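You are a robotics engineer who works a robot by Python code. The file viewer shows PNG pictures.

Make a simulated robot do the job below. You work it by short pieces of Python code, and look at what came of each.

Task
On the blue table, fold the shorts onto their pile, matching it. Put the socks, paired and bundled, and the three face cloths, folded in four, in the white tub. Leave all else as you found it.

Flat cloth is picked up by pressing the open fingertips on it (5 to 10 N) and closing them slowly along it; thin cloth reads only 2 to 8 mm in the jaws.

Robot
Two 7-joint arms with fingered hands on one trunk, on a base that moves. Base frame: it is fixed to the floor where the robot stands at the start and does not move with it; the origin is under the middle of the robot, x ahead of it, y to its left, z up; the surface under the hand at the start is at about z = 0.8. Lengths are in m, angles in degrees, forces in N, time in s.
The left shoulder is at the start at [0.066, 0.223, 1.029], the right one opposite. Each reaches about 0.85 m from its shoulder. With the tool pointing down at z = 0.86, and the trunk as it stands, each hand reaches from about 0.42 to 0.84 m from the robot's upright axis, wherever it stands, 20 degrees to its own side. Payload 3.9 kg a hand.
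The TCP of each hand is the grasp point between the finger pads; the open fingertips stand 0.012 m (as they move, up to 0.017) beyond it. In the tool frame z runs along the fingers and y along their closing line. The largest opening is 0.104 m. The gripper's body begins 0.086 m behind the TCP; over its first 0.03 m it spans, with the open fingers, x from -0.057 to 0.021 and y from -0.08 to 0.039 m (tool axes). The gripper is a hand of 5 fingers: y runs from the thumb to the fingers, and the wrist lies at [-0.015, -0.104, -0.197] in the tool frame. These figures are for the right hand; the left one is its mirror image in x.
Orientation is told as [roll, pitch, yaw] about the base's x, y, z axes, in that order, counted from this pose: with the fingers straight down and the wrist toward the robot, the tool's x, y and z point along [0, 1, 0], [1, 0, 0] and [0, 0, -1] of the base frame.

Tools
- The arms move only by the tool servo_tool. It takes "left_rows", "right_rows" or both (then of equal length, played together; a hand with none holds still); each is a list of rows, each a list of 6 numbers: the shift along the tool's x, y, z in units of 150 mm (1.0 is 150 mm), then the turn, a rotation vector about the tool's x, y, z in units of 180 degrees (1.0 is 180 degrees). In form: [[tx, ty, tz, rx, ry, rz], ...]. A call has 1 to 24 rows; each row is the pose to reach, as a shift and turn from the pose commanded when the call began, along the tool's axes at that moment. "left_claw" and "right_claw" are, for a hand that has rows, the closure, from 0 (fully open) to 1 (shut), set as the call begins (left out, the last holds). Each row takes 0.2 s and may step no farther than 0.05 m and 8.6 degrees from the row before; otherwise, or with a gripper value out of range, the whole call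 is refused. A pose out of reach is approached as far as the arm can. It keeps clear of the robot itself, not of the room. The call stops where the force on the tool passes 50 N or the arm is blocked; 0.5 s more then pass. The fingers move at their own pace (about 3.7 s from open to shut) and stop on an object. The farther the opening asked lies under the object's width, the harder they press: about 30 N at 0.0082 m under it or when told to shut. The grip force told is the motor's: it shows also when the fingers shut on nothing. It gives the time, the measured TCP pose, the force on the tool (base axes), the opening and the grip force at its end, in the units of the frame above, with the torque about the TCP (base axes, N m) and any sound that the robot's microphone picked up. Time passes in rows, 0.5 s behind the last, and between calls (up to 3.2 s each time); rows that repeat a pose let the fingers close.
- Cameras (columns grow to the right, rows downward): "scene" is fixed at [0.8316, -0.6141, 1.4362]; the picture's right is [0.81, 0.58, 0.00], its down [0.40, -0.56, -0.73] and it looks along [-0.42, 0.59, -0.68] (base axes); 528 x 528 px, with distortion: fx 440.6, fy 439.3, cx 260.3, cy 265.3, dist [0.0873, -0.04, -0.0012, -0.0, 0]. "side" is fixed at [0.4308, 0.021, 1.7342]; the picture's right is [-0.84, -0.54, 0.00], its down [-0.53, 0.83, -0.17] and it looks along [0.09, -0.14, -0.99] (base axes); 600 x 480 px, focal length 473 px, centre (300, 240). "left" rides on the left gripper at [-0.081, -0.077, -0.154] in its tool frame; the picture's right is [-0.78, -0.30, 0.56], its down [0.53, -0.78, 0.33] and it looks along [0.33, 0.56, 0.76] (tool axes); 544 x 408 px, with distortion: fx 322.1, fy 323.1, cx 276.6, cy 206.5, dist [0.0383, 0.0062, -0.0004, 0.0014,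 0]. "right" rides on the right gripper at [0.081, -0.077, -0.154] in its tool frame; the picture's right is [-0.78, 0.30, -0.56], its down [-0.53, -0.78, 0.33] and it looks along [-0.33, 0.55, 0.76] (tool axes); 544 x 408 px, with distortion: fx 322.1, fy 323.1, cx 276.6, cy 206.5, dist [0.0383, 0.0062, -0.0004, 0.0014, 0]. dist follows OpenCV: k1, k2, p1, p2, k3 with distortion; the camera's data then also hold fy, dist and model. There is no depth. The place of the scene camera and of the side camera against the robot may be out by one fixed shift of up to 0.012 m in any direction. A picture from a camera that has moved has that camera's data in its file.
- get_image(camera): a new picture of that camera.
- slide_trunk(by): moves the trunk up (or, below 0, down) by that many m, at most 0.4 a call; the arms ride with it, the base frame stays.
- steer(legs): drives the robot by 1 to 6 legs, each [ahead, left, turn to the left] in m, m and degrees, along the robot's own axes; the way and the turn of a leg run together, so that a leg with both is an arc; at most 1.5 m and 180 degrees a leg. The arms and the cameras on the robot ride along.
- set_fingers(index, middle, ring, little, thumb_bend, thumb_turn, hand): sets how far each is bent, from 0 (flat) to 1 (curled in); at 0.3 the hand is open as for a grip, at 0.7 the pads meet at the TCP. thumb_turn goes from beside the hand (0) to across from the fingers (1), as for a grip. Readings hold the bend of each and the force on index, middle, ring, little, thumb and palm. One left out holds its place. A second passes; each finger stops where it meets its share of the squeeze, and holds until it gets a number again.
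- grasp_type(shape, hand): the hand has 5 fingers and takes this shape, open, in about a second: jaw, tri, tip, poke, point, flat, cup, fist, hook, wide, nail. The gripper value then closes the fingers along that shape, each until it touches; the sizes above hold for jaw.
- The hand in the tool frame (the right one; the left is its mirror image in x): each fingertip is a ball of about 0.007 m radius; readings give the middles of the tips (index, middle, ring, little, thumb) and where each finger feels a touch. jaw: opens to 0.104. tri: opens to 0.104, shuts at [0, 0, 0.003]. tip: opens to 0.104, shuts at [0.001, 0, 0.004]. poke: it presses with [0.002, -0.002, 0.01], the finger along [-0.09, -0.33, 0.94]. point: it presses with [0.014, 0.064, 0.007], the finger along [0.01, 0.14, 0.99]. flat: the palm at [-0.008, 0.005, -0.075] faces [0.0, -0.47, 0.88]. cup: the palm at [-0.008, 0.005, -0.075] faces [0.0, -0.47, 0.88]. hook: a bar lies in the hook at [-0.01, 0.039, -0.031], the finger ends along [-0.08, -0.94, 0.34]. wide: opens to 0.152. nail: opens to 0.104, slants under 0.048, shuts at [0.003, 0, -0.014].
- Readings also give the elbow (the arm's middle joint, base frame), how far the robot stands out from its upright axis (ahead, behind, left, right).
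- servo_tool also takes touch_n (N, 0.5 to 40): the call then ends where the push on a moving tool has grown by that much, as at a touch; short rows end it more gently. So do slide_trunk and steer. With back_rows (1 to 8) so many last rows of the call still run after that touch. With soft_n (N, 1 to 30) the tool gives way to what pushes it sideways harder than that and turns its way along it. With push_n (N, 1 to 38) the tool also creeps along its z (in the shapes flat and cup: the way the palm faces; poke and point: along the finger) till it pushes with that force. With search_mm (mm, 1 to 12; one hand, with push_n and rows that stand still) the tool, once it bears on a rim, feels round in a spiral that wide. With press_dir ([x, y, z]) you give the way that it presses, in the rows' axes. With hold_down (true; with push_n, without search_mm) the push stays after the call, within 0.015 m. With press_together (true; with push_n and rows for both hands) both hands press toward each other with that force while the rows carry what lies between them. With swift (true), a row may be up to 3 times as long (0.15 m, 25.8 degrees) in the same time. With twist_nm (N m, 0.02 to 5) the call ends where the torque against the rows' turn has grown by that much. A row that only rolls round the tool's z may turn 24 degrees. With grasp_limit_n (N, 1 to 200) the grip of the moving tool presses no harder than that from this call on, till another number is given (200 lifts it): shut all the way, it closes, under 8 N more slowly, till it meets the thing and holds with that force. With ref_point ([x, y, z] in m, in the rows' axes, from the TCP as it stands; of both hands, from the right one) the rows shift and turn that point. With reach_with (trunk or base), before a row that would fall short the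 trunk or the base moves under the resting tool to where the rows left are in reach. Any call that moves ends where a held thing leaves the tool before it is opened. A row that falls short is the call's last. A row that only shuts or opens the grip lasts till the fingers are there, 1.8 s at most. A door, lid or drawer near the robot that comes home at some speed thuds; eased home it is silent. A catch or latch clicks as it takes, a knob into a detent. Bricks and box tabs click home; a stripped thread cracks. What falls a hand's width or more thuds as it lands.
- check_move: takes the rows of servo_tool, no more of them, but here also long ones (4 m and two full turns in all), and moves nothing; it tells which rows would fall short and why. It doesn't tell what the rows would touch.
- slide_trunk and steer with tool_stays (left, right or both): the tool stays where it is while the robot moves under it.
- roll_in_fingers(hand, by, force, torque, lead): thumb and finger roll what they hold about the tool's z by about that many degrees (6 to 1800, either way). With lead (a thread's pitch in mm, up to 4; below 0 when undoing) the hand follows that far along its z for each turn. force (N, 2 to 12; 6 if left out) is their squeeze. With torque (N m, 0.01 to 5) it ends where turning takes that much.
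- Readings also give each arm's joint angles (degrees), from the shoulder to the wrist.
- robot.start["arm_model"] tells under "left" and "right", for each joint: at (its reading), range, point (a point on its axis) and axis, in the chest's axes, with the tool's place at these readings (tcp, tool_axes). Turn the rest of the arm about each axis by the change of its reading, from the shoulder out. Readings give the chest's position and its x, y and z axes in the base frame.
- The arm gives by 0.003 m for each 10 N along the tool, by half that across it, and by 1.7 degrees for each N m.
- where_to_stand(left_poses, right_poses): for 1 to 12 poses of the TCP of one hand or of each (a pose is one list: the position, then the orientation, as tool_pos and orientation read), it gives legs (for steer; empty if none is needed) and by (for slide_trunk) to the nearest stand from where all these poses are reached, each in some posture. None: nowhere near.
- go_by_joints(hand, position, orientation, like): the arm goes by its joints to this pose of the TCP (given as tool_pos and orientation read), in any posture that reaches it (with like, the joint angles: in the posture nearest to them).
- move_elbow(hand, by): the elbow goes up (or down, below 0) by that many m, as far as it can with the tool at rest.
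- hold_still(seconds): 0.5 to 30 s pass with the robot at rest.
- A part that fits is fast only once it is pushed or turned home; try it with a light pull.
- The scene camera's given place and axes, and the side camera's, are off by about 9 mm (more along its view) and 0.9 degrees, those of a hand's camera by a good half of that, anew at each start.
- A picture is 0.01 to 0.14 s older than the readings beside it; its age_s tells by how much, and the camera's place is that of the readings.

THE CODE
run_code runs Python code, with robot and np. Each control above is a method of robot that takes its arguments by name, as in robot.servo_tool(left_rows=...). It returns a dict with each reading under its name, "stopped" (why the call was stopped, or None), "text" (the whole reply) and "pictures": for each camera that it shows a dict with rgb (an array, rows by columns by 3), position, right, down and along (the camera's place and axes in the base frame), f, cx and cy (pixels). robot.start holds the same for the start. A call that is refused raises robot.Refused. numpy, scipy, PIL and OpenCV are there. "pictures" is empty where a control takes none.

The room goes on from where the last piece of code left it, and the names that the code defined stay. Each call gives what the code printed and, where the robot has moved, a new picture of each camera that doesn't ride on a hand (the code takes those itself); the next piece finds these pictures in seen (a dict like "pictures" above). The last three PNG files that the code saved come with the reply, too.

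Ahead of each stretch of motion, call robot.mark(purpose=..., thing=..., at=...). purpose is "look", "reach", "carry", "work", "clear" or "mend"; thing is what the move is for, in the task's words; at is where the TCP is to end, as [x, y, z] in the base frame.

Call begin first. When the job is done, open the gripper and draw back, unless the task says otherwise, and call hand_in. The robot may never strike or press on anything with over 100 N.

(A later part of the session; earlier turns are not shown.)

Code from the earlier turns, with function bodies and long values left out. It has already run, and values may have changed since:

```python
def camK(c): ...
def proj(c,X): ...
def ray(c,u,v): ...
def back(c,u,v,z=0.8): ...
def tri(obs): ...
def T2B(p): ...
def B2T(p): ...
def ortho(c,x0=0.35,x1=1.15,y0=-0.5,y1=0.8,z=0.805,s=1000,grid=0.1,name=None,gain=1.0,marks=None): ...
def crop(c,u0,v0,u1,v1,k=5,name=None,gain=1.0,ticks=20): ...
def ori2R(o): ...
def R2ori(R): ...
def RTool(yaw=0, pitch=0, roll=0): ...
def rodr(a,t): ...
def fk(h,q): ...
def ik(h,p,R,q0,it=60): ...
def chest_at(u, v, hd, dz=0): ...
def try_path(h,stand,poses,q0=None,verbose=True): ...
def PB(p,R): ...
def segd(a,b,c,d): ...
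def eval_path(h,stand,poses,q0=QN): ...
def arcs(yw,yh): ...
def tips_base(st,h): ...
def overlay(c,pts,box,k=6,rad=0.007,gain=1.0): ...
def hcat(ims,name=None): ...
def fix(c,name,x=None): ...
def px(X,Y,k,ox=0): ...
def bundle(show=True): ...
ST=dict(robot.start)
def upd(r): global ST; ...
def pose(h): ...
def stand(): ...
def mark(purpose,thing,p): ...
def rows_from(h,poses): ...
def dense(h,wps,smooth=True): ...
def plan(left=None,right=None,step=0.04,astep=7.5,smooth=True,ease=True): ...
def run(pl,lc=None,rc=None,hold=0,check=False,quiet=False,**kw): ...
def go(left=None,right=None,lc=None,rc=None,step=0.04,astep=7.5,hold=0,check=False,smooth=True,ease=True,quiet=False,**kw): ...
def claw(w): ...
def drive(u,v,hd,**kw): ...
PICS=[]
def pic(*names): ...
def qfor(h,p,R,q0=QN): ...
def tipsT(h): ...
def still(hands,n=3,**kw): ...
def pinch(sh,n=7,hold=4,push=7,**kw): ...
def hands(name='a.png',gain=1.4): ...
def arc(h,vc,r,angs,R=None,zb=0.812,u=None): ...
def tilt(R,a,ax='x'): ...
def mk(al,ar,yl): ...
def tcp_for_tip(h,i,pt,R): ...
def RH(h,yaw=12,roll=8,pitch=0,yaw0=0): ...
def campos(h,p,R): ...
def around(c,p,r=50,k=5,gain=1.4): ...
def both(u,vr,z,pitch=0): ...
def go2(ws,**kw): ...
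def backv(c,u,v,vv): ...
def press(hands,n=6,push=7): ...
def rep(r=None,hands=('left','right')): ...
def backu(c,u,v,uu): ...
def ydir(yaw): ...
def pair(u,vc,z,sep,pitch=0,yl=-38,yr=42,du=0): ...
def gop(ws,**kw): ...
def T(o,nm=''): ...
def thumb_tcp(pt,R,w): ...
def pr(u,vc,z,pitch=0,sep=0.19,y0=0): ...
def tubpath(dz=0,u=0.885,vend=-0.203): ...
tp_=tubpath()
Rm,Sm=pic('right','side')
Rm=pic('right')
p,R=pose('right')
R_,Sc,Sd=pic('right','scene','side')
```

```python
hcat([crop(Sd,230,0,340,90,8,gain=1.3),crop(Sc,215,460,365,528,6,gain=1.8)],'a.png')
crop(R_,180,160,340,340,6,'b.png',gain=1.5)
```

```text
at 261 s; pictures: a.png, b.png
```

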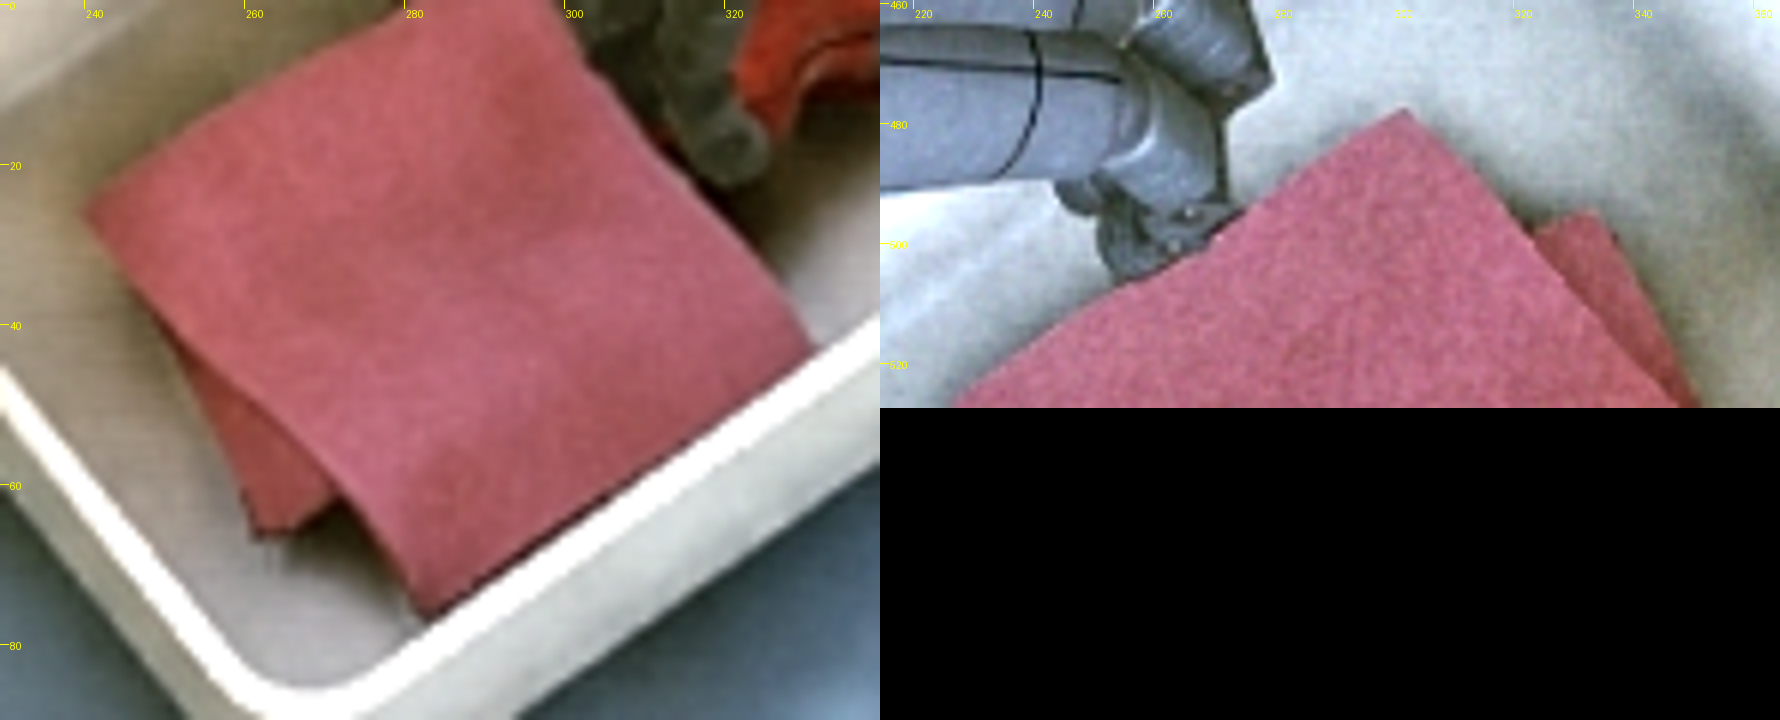

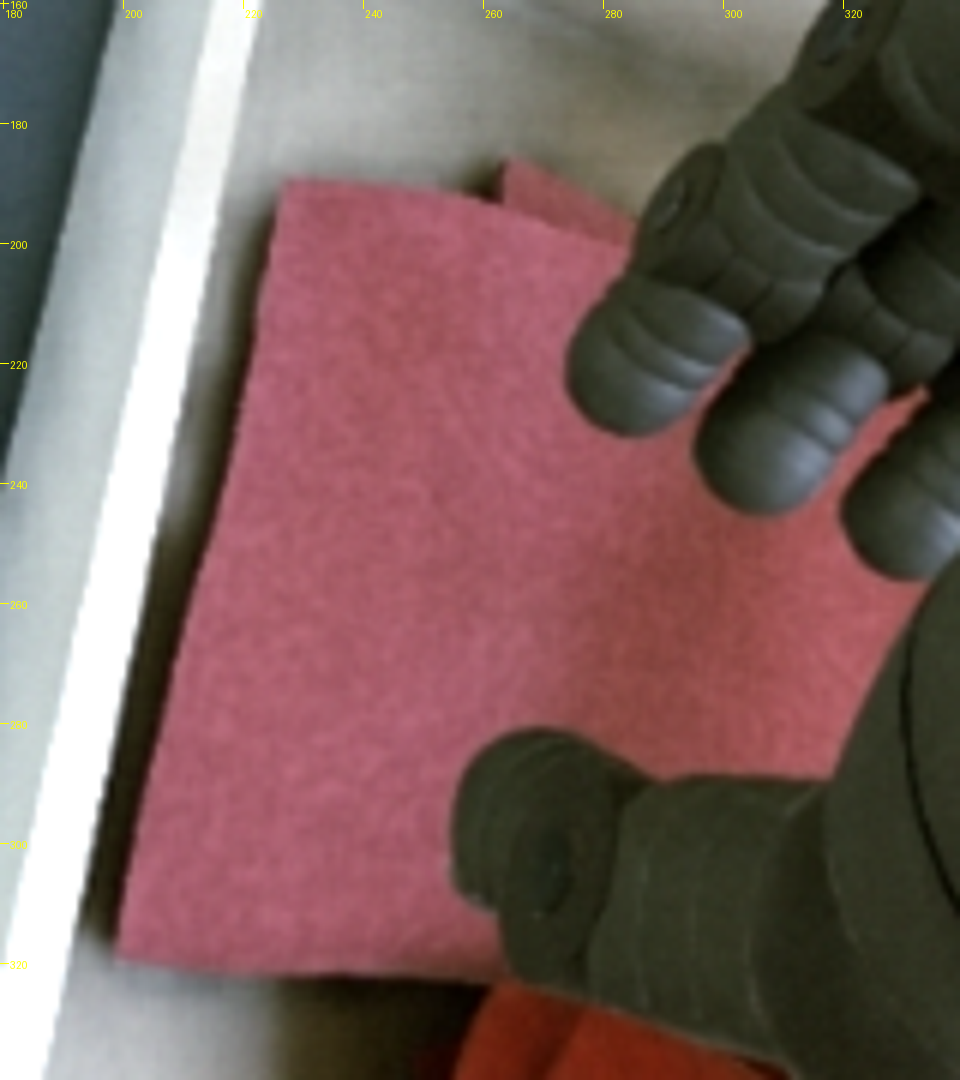

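```python
T([(Sd,282.5,77.5),(Sc,302,477.5),(R_,226.5,189.5)],'top corner')
T([(Sd,261,66.5),(Sc,333.5,495),(R_,264,186)],'lower corner')
print('far-left',np.round(B2T(back(Sd,239.5,26,0.825)),3),'near-right',np.round(B2T(back(R_,199,319,0.82)),3))
# older views of the green cloth
G=[p for p in PICS if p['name'] in('left','right')]
cand=[]
for i,p in enumerate(G):
    uv=proj(p,T2B([0.63,-0.25,0.82]))[0]
    if 20<uv[0]<520 and 20<uv[1]<390:
        im=p['rgb'].astype(int);g=((im[...,1]>im[...,0]+15)&(im[...,1]>im[...,2]+15)).sum();cand.append((g,i))
cand.sort(reverse=True);print(cand[:8])
GV=[G[i] for g,i in cand[:3]]
hcat([around(p,[0.63,-0.25,0.82],75,4,1.6) for p in GV],'a.png')
```

```text
top corner [ 0.816 -0.122  0.807] [[0.5, 0.6], [0.2, -0.4], [1.5, 0.7]]
lower corner [ 0.859 -0.102  0.811] [[1.8, 1.2], [1.9, 0.1], [2.2, 0.4]]
far-left [ 0.958 -0.116  0.825] near-right [ 0.806 -0.253  0.82 ]
[(np.int64(10526), 40), (np.int64(10449), 38), (np.int64(4037), 93), (np.int64(3657), 16), (np.int64(3518), 49), (np.int64(243), 47), (np.int64(0), 48)]
at 261 s; pictures: a.png
```

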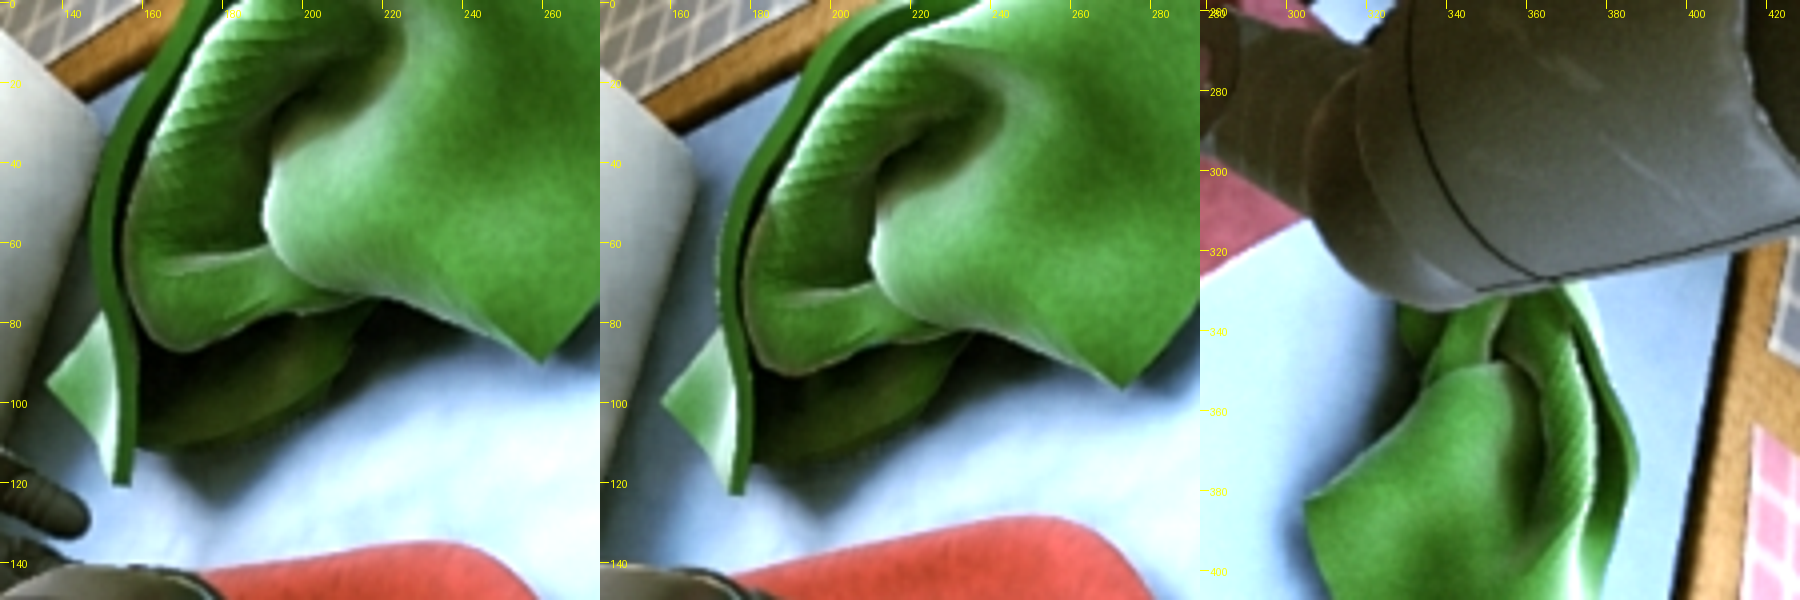

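```python
mark('mend','pink face cloth',(0.888,-0.205,0.825))
r=go(right=[((0.87,-0.212,0.92),RTool(88,0)),((0.888,-0.205,0.87),RTool(90)),((0.888,-0.205,0.838),RTool(90))],rc=claw(0.047),step=0.025)
Rm=pic('right')
r=press(('right',),7,9)
r=pinch({'right':(0,0,0)},n=1,hold=1,push=9)
print(ST['right_fingertips'])
r=go(right=[((0.888,-0.2,0.875),RTool(90))],step=0.015)
R_,Sc,Sd=pic('right','scene','side')
hcat([crop(Rm,60,60,400,408,2,gain=1.4),crop(R_,60,60,400,408,2,gain=1.4),around(Sd,[0.88,-0.13,0.85],70,3)],'a.png')
```

```text
right t=263.0 [ 0.8874 -0.2048  0.8378] rpy [ 0.4  0.1 89.8] F [0.3 0.4 0.3] w 0.0445 g 0.1 q [105  52 -96  59 128 -73 -69] elb [ 0.62 -0.43  1.04]
right t=264.8 [ 0.8876 -0.2043  0.8268] rpy [ 0.3 -0.2 89.7] F [0.1 0.  7.1] w 0.0467 g 0.1 q [103  52 -96  59 128 -72 -70] elb [ 0.62 -0.43  1.04]
right t=267.8 [ 0.8872 -0.203   0.8274] rpy [ 0.2 -0.2 90. ] F [-0.5  1.   9.4] w 0.0019 g 30.1 q [103  52 -95  59 128 -72 -70] elb [ 0.62 -0.42  1.04]
[[0.0059, 0.007, 0.0043], [-0.0132, 0.0061, 0.004], [-0.0276, 0.003, 0.0013], [-0.0434, 0.0028, -0.0116], [0.0024, -0.0167, 0.0026]]
right t=269.4 [ 0.8886 -0.2015  0.8697] rpy [ 0.   0.3 90.1] F [ 0.4  0.5 -0.2] w 0.0 g 30.0 q [107  52 -94  58 126 -77 -66] elb [ 0.62 -0.42  1.05]
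at 270 s; pictures: scene, side, a.png
```

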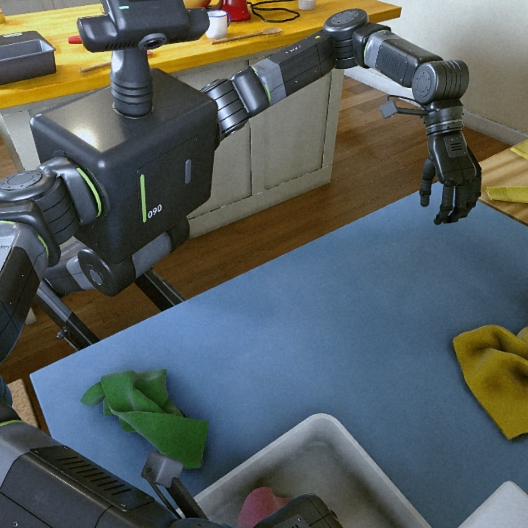

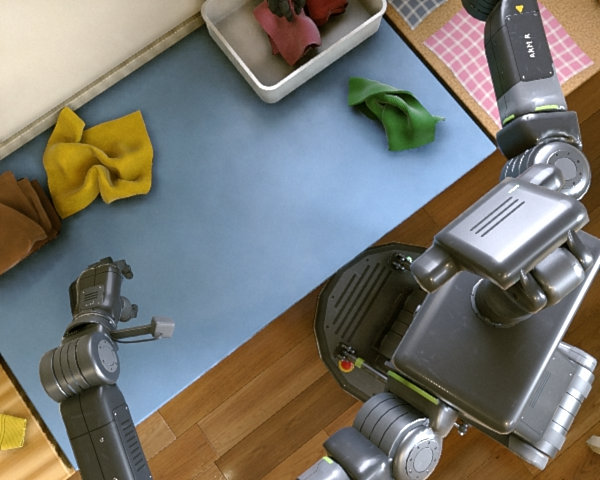

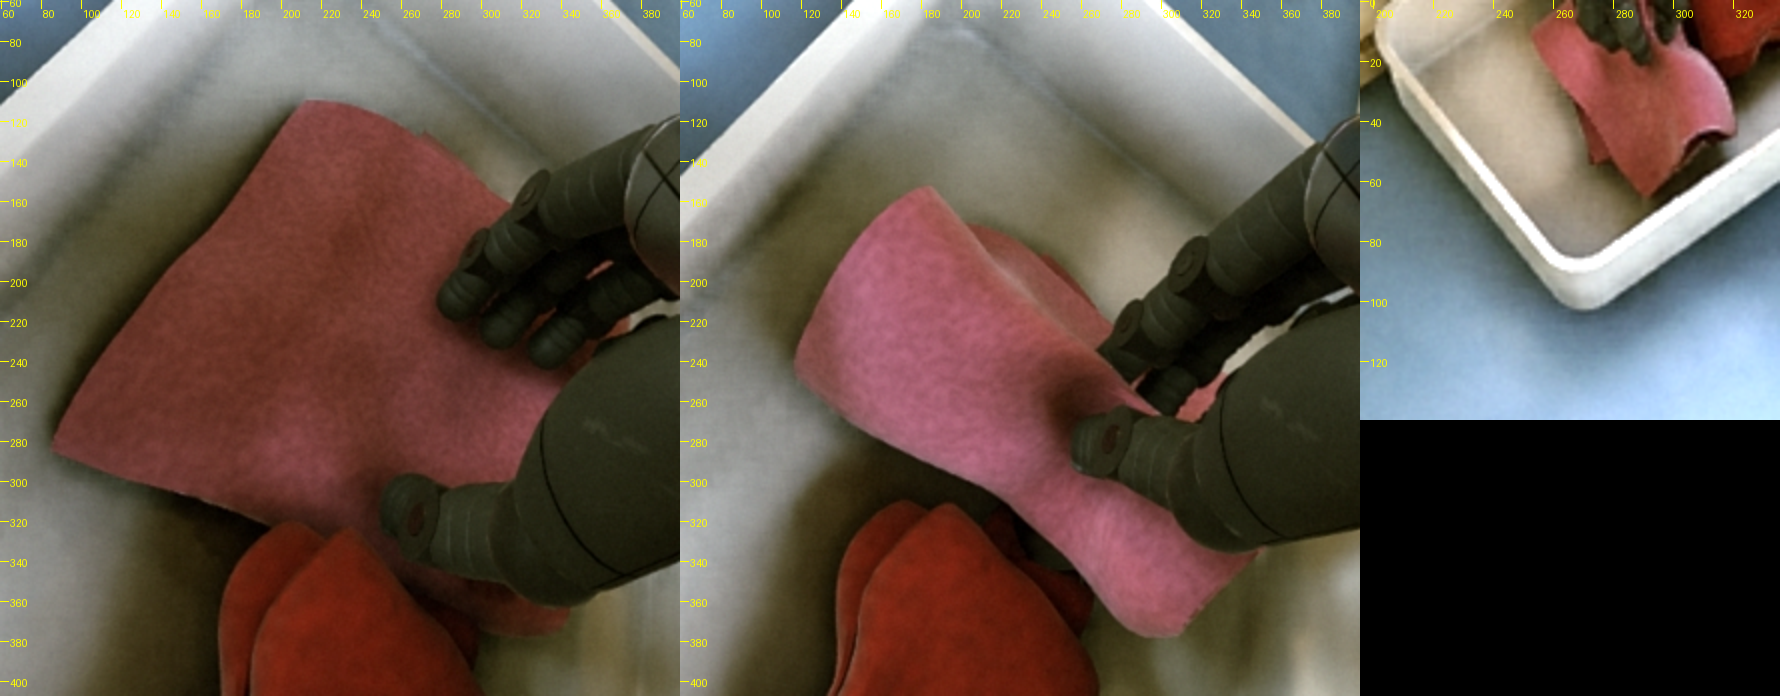

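```python
import inspect
print(pose('right'),pose('left'),stand())
```

```text
(array([ 0.88864912, -0.20153641,  0.8697    ]), array([[-9.99998477e-01, -1.74530444e-03,  9.13847620e-06],
       [-1.74532837e-03,  9.99984769e-01, -5.23595586e-03],
       [-4.33680869e-19, -5.23596383e-03, -9.99986292e-01]])) (array([0.60896656, 0.35591102, 0.9309    ]), array([[ 0.34693227,  0.93788751,  0.00224244],
       [ 0.93788856, -0.34693512,  0.00103141],
       [ 0.00174533,  0.00174533, -0.99999695]])) (np.float64(0.19960006708332215), np.float64(-0.08074152104297574), 19.599999999999998)
at 270 s; pictures: none, as the robot has not moved
```

```python
S,Sc=pic('side','scene')
ortho(S,0.4,1.1,-0.45,0.7,s=1100,grid=0.05,name='a.png',gain=1.2)
crop(Sc,0,0,528,528,2,name='b.png')
L,R_=hands('c.png')
print(ST['right_opening'] if 'right_opening' in ST else ST.keys())
```

```text
dict_keys(['stopped', 'text', 'time', 'left_tool_pos', 'left_orientation', 'left_contact_force', 'left_moment', 'left_gripper_width', 'left_finger_force', 'left_shape', 'left_bend', 'left_finger forces', 'left_fingertips', 'left_joint angles', 'left_elbow', 'right_tool_pos', 'right_orientation', 'right_contact_force', 'right_moment', 'right_gripper_width', 'right_finger_force', 'right_shape', 'right_bend', 'right_finger forces', 'right_fingertips', 'right_joint angles', 'right_elbow', 'trunk travel left (down, up)', 'robot x, y, heading', 'stands out', 'chest position', 'chest axes', 'pictures', 'arm_model', "left joints allow a turn about the tool's z of", "right joints allow a turn about the tool's z of", 'left_mean force', 'right_mean force', 'stopped in row 6 (right hand)', 'stopped in row 4 (right hand)', 'right_touch', 'stopped in row 3 (right hand)'])
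at 270 s; pictures: a.png, b.png, c.png
```

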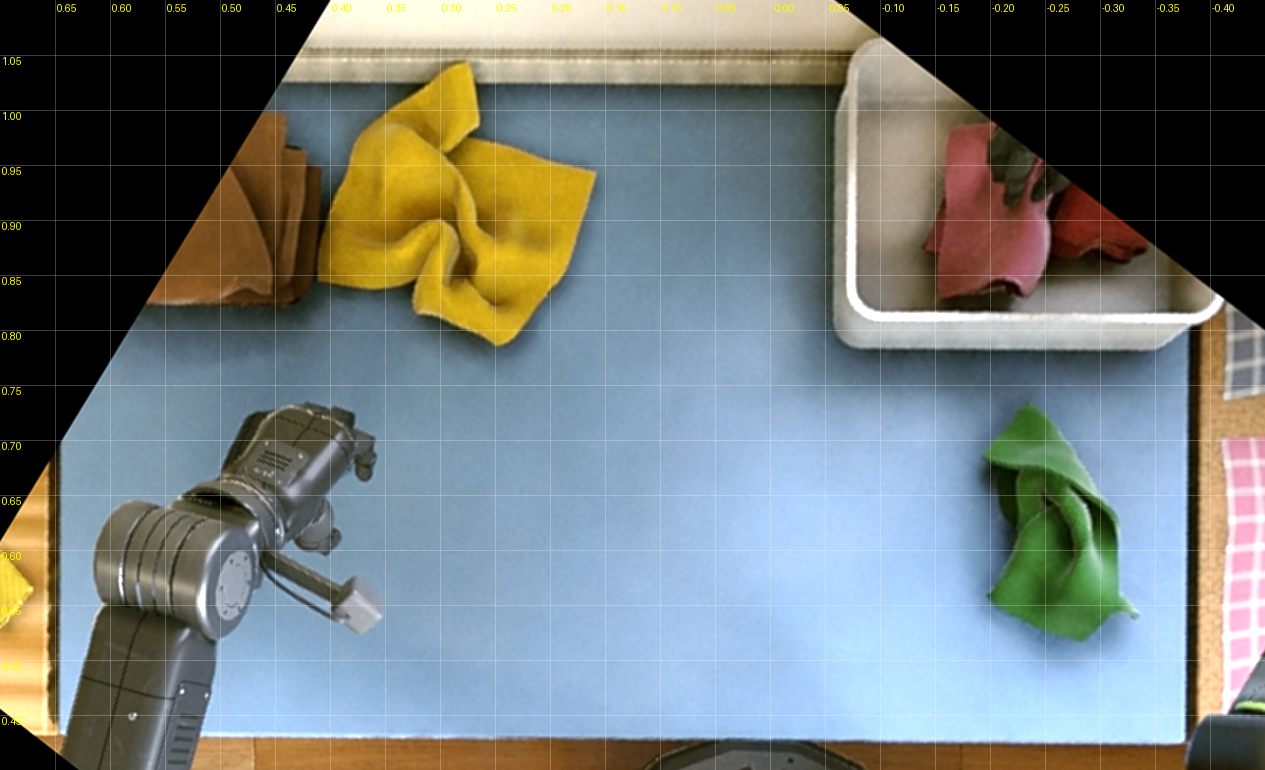

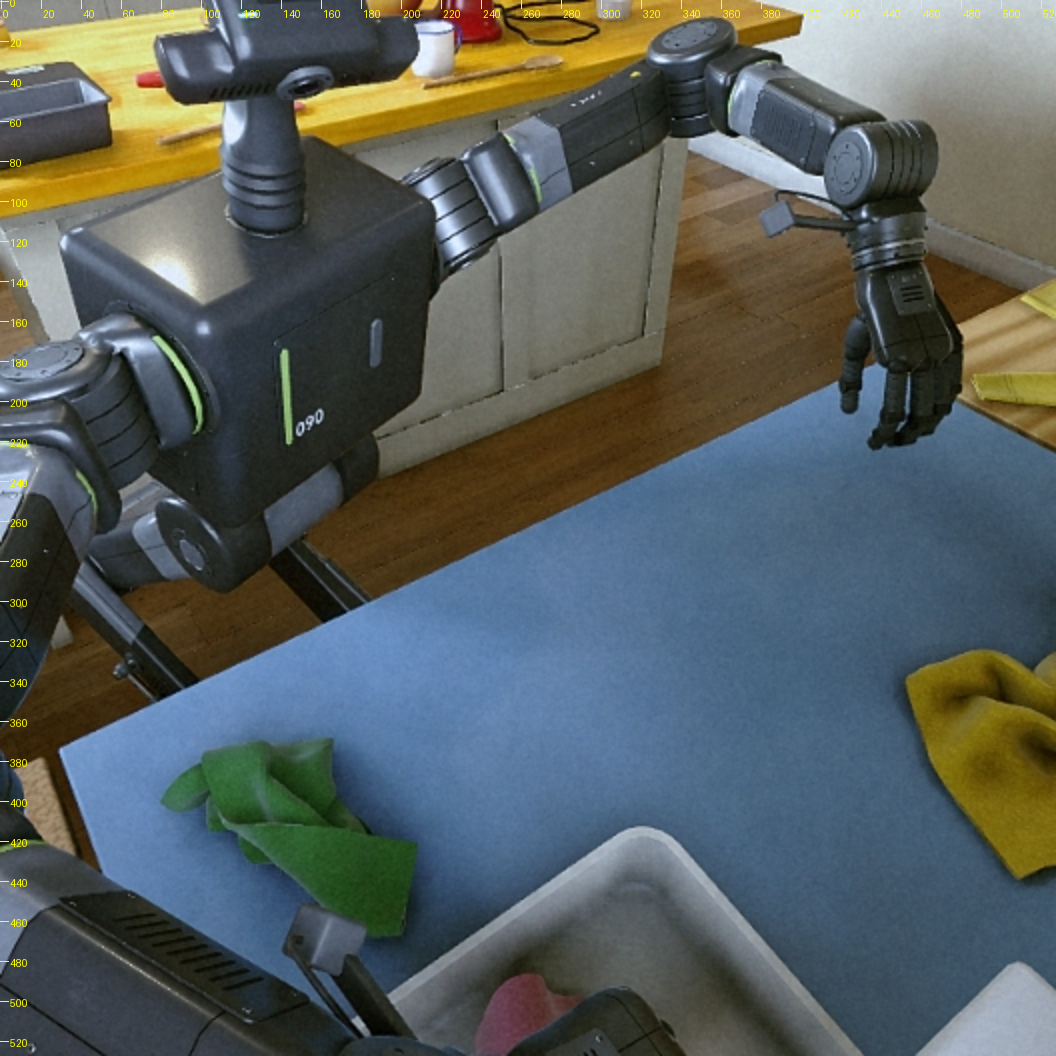

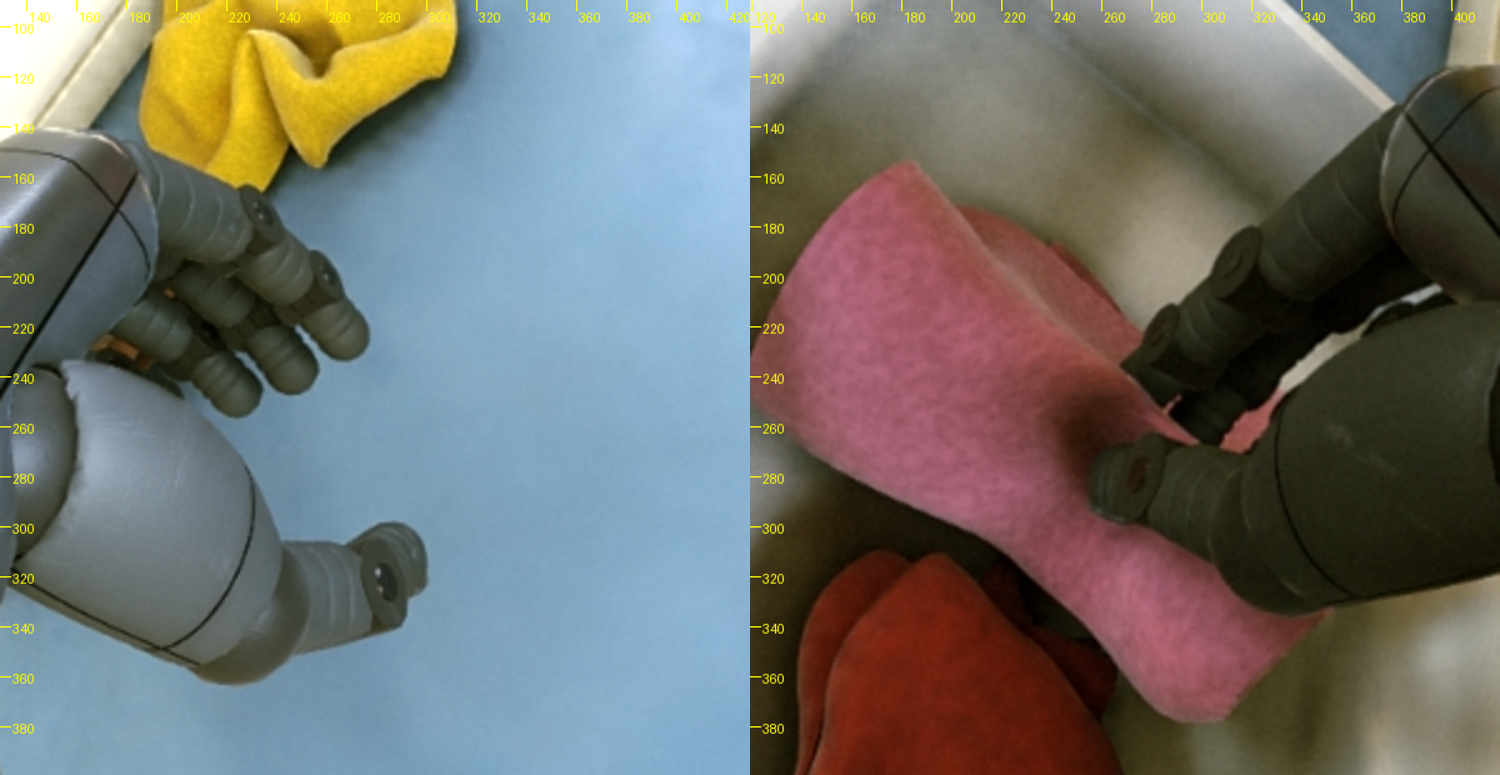

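```python
print(ST['right_joint angles'],ST['left_joint angles'],ST['chest position'],ST['right_finger_force'],ST['right_gripper_width'])
qR=np.array(ST['right_joint angles']);qL=np.array(ST['left_joint angles'])
for st in [(0.2,-0.081,19.6,0),(0.124,0,10.4,0),(0.16,-0.06,15,0)]:
    print(st)
    for nm,h,ps in [('lay','right',[((0.8,0,1.0),RTool(90)),((0.6,0.2,0.95),RTool(90)),((0.6,0.2,0.92),RTool(90)),((0.6,0.1,0.83),RTool(90))]),
                    ('brush1','left',[((0.6,0.24,0.825),RTool(0)),((0.6,0.1,0.825),RTool(0)),((0.6,-0.05,0.825),RTool(0))]),
                    ('brush2','right',[((0.6,0.1,0.9),RTool(86)),((0.54,0.08,0.82),RTool(86)),((0.66,0.08,0.82),RTool(86)),((0.8,0.08,0.82),RTool(86))]),
                    ('midL','left',[((0.65,0.17,0.82),RTool(-9)),((0.65,0.17,0.98),RTool(-9)),((0.77,0.17,0.82),RTool(-9))]),
                    ('midR','right',[((0.65,-0.02,0.82),RTool(9)),((0.65,-0.02,0.98),RTool(9)),((0.77,-0.02,0.82),RTool(9))]),
                    ('tub','right',[((0.7,0.08,0.82),RTool(90)),((0.7,0.08,1.0),RTool(90)),((0.885,-0.08,0.95),RTool(90)),((0.885,-0.228,0.86),RTool(90))])]:
        m,_,qs=eval_path(h,st,ps,qR if h=='right' else qL)
        print('  ',nm,round(float(m),1))
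```

```text
[107.2, 51.5, -93.6, 58.5, 125.9, -76.8, -66.5] [137.1, 63.2, -118.6, 102.2, 109.4, -53.8, -6.2] [0.1874, -0.1421, 1.0384] 30.0 0.0
(0.2, -0.081, 19.6, 0)
   lay 31.2
   brush1 15.4
   brush2 17.7
   midL 27.2
   midR 13.9
   tub 31.1
(0.124, 0, 10.4, 0)
   lay 11.7
   brush1 21.7
   brush2 20.3
   midL 35.5
   midR 25.0
   tub -4.5
(0.16, -0.06, 15, 0)
   lay 31.6
   brush1 20.5
   brush2 24.5
   midL 31.4
   midR 21.2
   tub -12.7
at 270 s; pictures: none, as the robot has not moved
```

```python
mark('mend','pink face cloth',(0.595,0.205,0.945))
r=go(right=[((0.885,-0.185,0.95),RTool(90)),((0.86,-0.14,1.01),RTool(90)),((0.74,0.03,1.01),RTool(90)),((0.62,0.18,0.975),RTool(90)),((0.595,0.205,0.945),RTool(90))],step=0.04)
S,Sc,L,R_=pic('side','scene','left','right')
p=pose('right')[0]
hcat([around(S,p-[0,0,0.05],70,5),around(Sc,p-[0,0,0.05],70,5)],'a.png')
hcat([crop(L,0,0,544,408,2,gain=1.3).resize((800,600)),crop(R_,0,0,544,408,2,gain=1.3).resize((800,600))],'b.png')
```

```text
right t=274.2 [0.5953 0.2055 0.9452] rpy [ 0.   0.1 89.8] F [ 0.4  0.6 -0.2] w 0.0 g 29.4 q [ 128   10 -102   91  111  -46    9] elb [ 0.62 -0.2   1.17]
at 275 s; pictures: scene, side, a.png, b.png
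```

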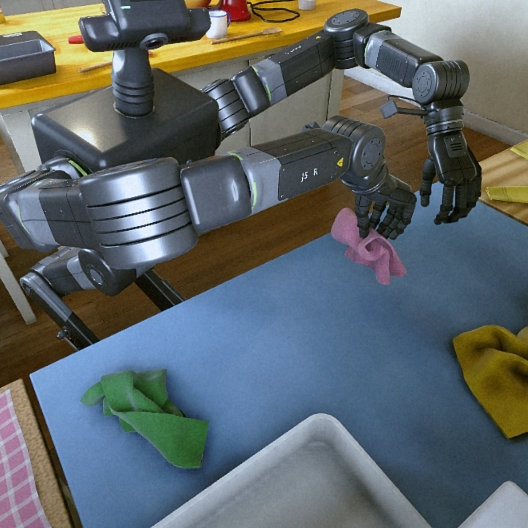

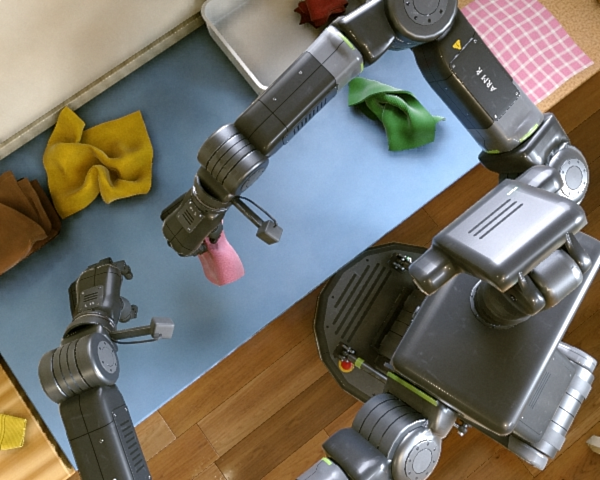

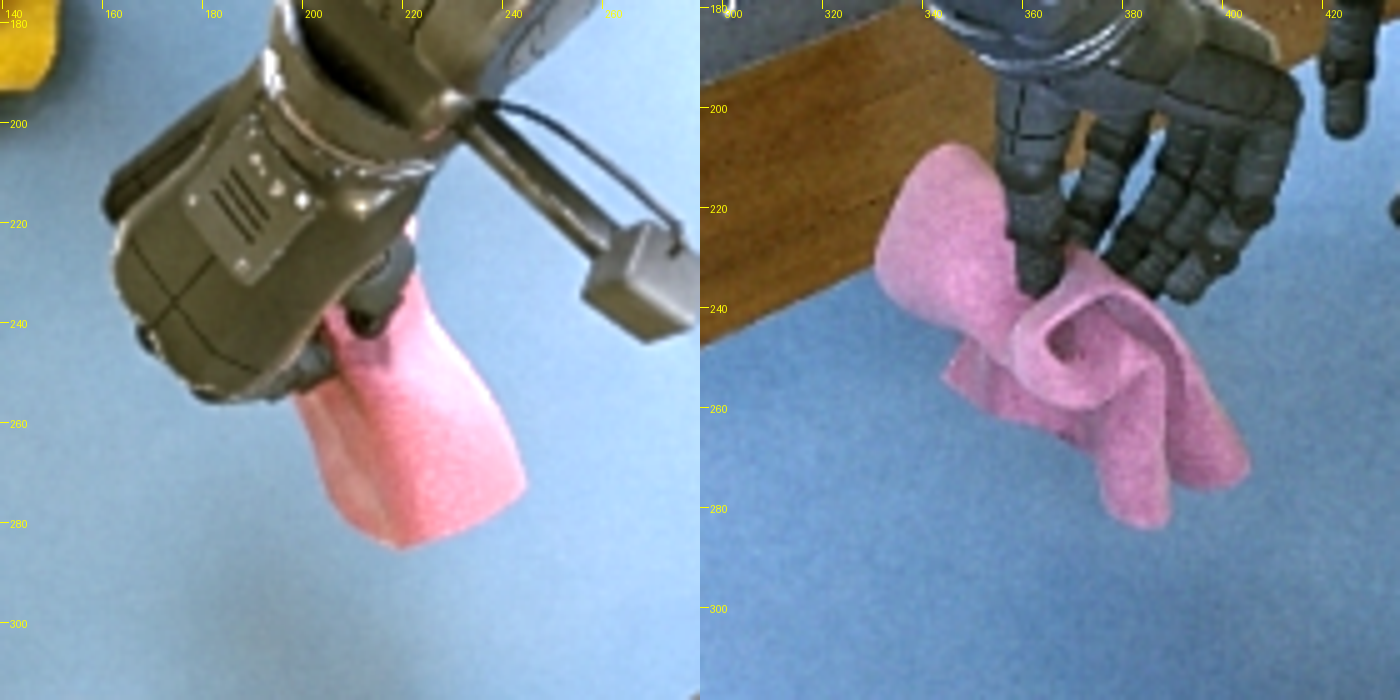

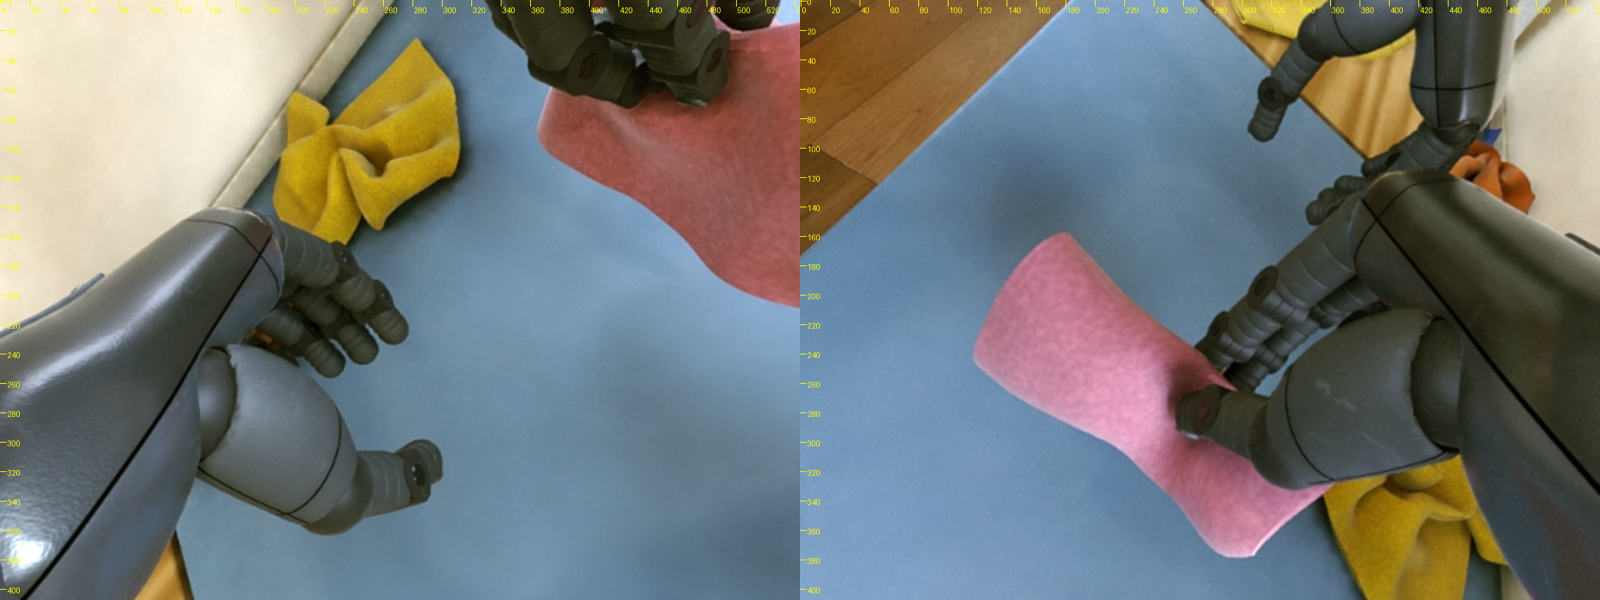

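```python
T([(Sc,403,274),(L,367,95)],'top half far corner')
crop(L,340,0,544,260,4,name='a.png',gain=1.4)
for z in (0.85,0.87,0.89):
    print(z,np.round(B2T(back(Sc,386,284,z)),3),np.round(B2T(back(Sc,344,254,z)),3))
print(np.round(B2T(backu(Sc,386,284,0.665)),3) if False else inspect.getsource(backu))
```

```text
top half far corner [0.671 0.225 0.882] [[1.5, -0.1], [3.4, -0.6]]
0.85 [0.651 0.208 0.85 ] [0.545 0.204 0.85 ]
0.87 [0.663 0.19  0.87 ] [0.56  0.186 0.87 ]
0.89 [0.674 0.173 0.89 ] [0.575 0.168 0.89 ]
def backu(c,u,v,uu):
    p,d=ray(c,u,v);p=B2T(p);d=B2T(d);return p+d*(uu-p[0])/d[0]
at 275 s; pictures: a.png
```

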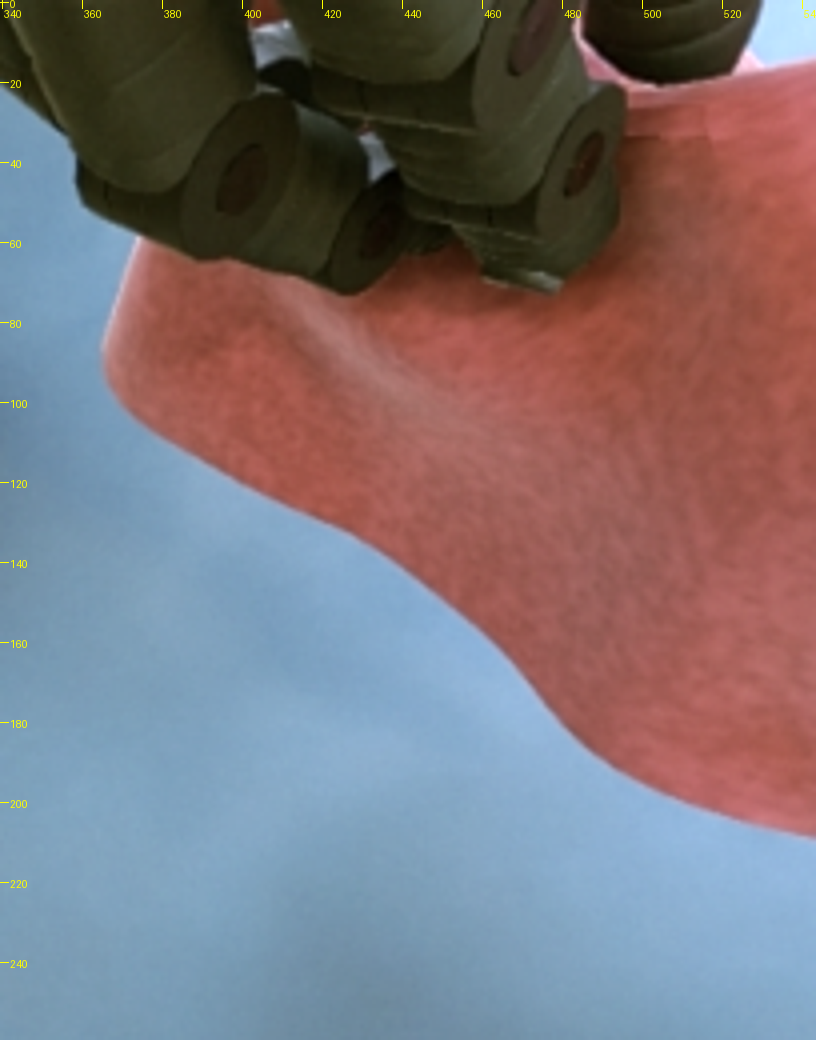

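```python
mark('mend','pink face cloth',(0.595,0.135,0.83))
r=go(right=[((0.595,0.207,0.897),RTool(90)),((0.595,0.165,0.876),RTool(90)),((0.595,0.128,0.858),RTool(90)),((0.595,0.128,0.842),RTool(90)),((0.595,0.135,0.831),RTool(90))],step=0.022)
mark('clear','pink face cloth',(0.60,-0.06,0.97))
r=go(right=[((0.595,0.135,0.838),RTool(90))],rc=claw(0.05),hold=2,quiet=True)
r=go(right=[((0.595,0.13,0.89),RTool(90)),((0.60,0.04,0.95),RTool(90)),((0.60,-0.08,0.97),RTool(88))],step=0.04)
S,Sc,L,R_=pic('side','scene','left','right')
p=np.array([0.595,0.135,0.81])
hcat([ortho(S,0.45,0.8,-0.02,0.33,z=0.815,s=2000,grid=0.05),around(Sc,p,70,5)],'a.png')
hcat([crop(L,0,0,544,408,2,gain=1.3).resize((800,600)),crop(R_,0,0,544,408,2,gain=1.3).resize((800,600))],'b.png')
```

```text
right t=276.9 [0.5955 0.1351 0.8315] rpy [-0.1 -0.1 90.1] F [ 0.1 -0.2  1.2] w 0.0 g 29.9 q [ 123   19 -115  108   93  -32   20] elb [ 0.64 -0.25  1.14]
right t=281.0 [ 0.6001 -0.08    0.9702] rpy [ 0.2 -0.1 88.2] F [0.6 0.2 0.3] w 0.0505 g 0.0 q [ 138   62 -103  127  119  -59   -5] elb [ 0.56 -0.48  1.13]
at 281 s; pictures: scene, side, a.png, b.png
```

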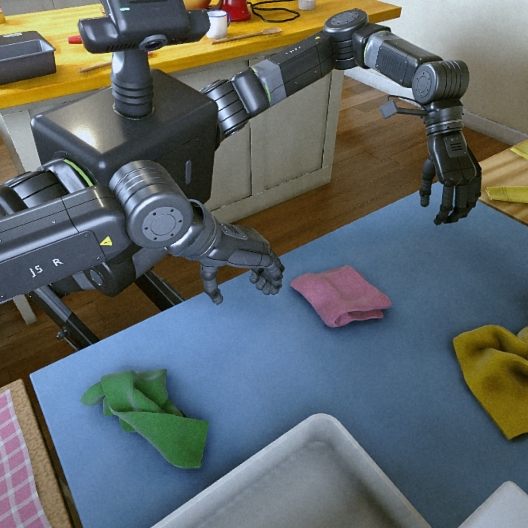

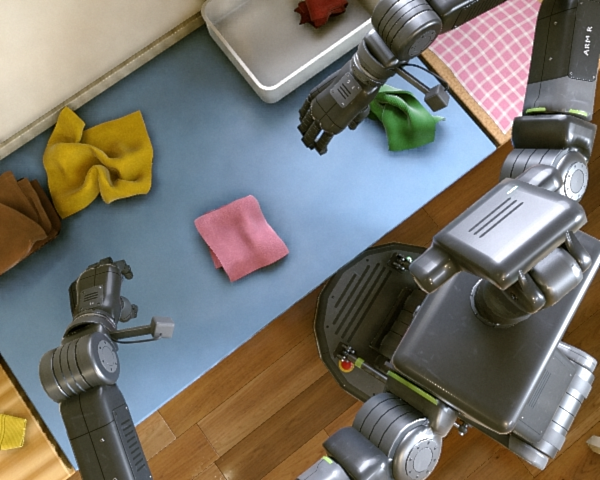

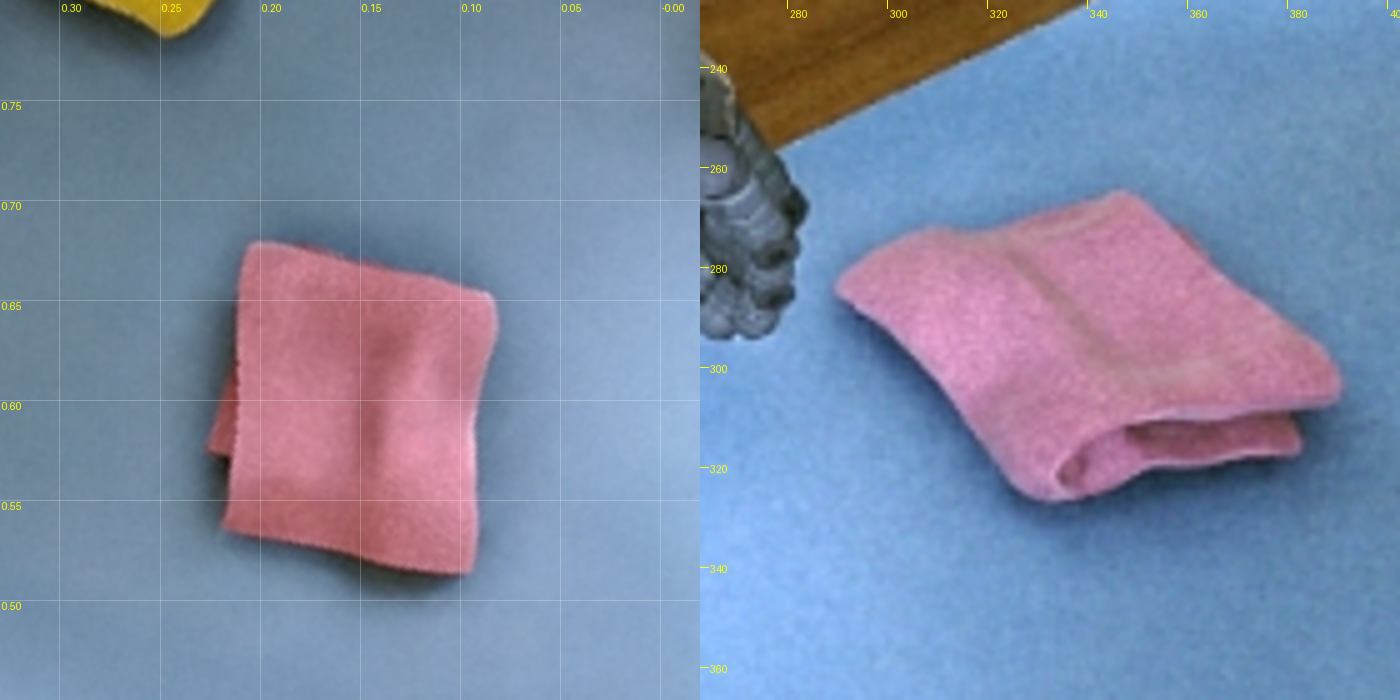

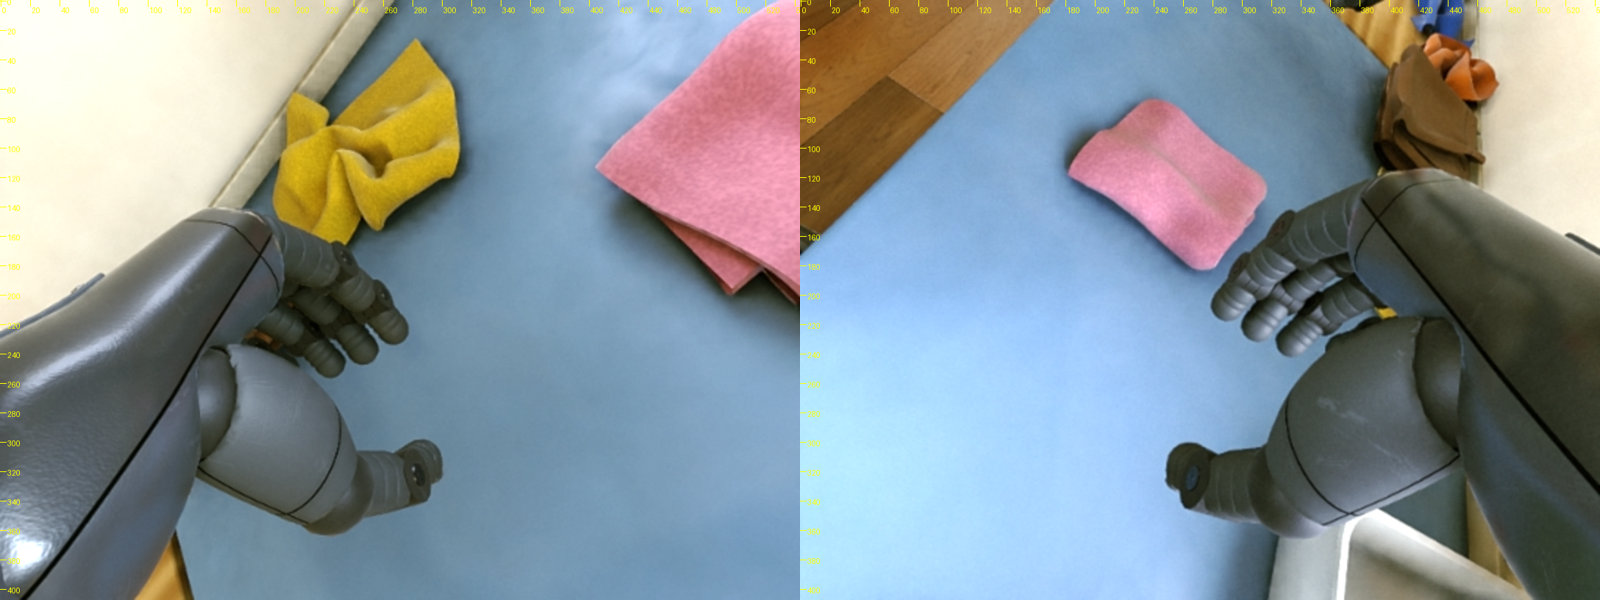

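```python
def sp(p,z=0.815): return [float(a) for a in proj(S,T2B([p[0],p[1],z]))[0]]
T([(Sc,389.5,304),(L,406,114),(S,*sp((0.678,0.205)))],'top far corner')
T([(Sc,347,265),(S,*sp((0.535,0.218)))],'top near corner')
T([(L,497,200),(S,*sp((0.573,0.226)))],'bottom peek corner')
crop(L,384,40,544,240,5,name='a.png',gain=1.2)
print(np.round(tipsT('left')-pose('left')[0],4))
```

```text
top far corner [0.675 0.203 0.82 ] [[1.2, -0.1], [-0.2, 0.3], [1.2, 0.0]]
top near corner [0.539 0.221 0.806] [[-1.5, 0.0], [-1.6, -0.1]]
bottom peek corner [0.575 0.227 0.804] [[-0.4, -0.2], [0.1, 0.1]]
[[ 0.0242 -0.0157 -0.004 ]
 [ 0.0299  0.0011 -0.004 ]
 [ 0.0361  0.0158  0.0003]
 [ 0.0438  0.0294  0.0126]
 [-0.0274  0.0106 -0.0035]]
at 281 s; pictures: a.png
```

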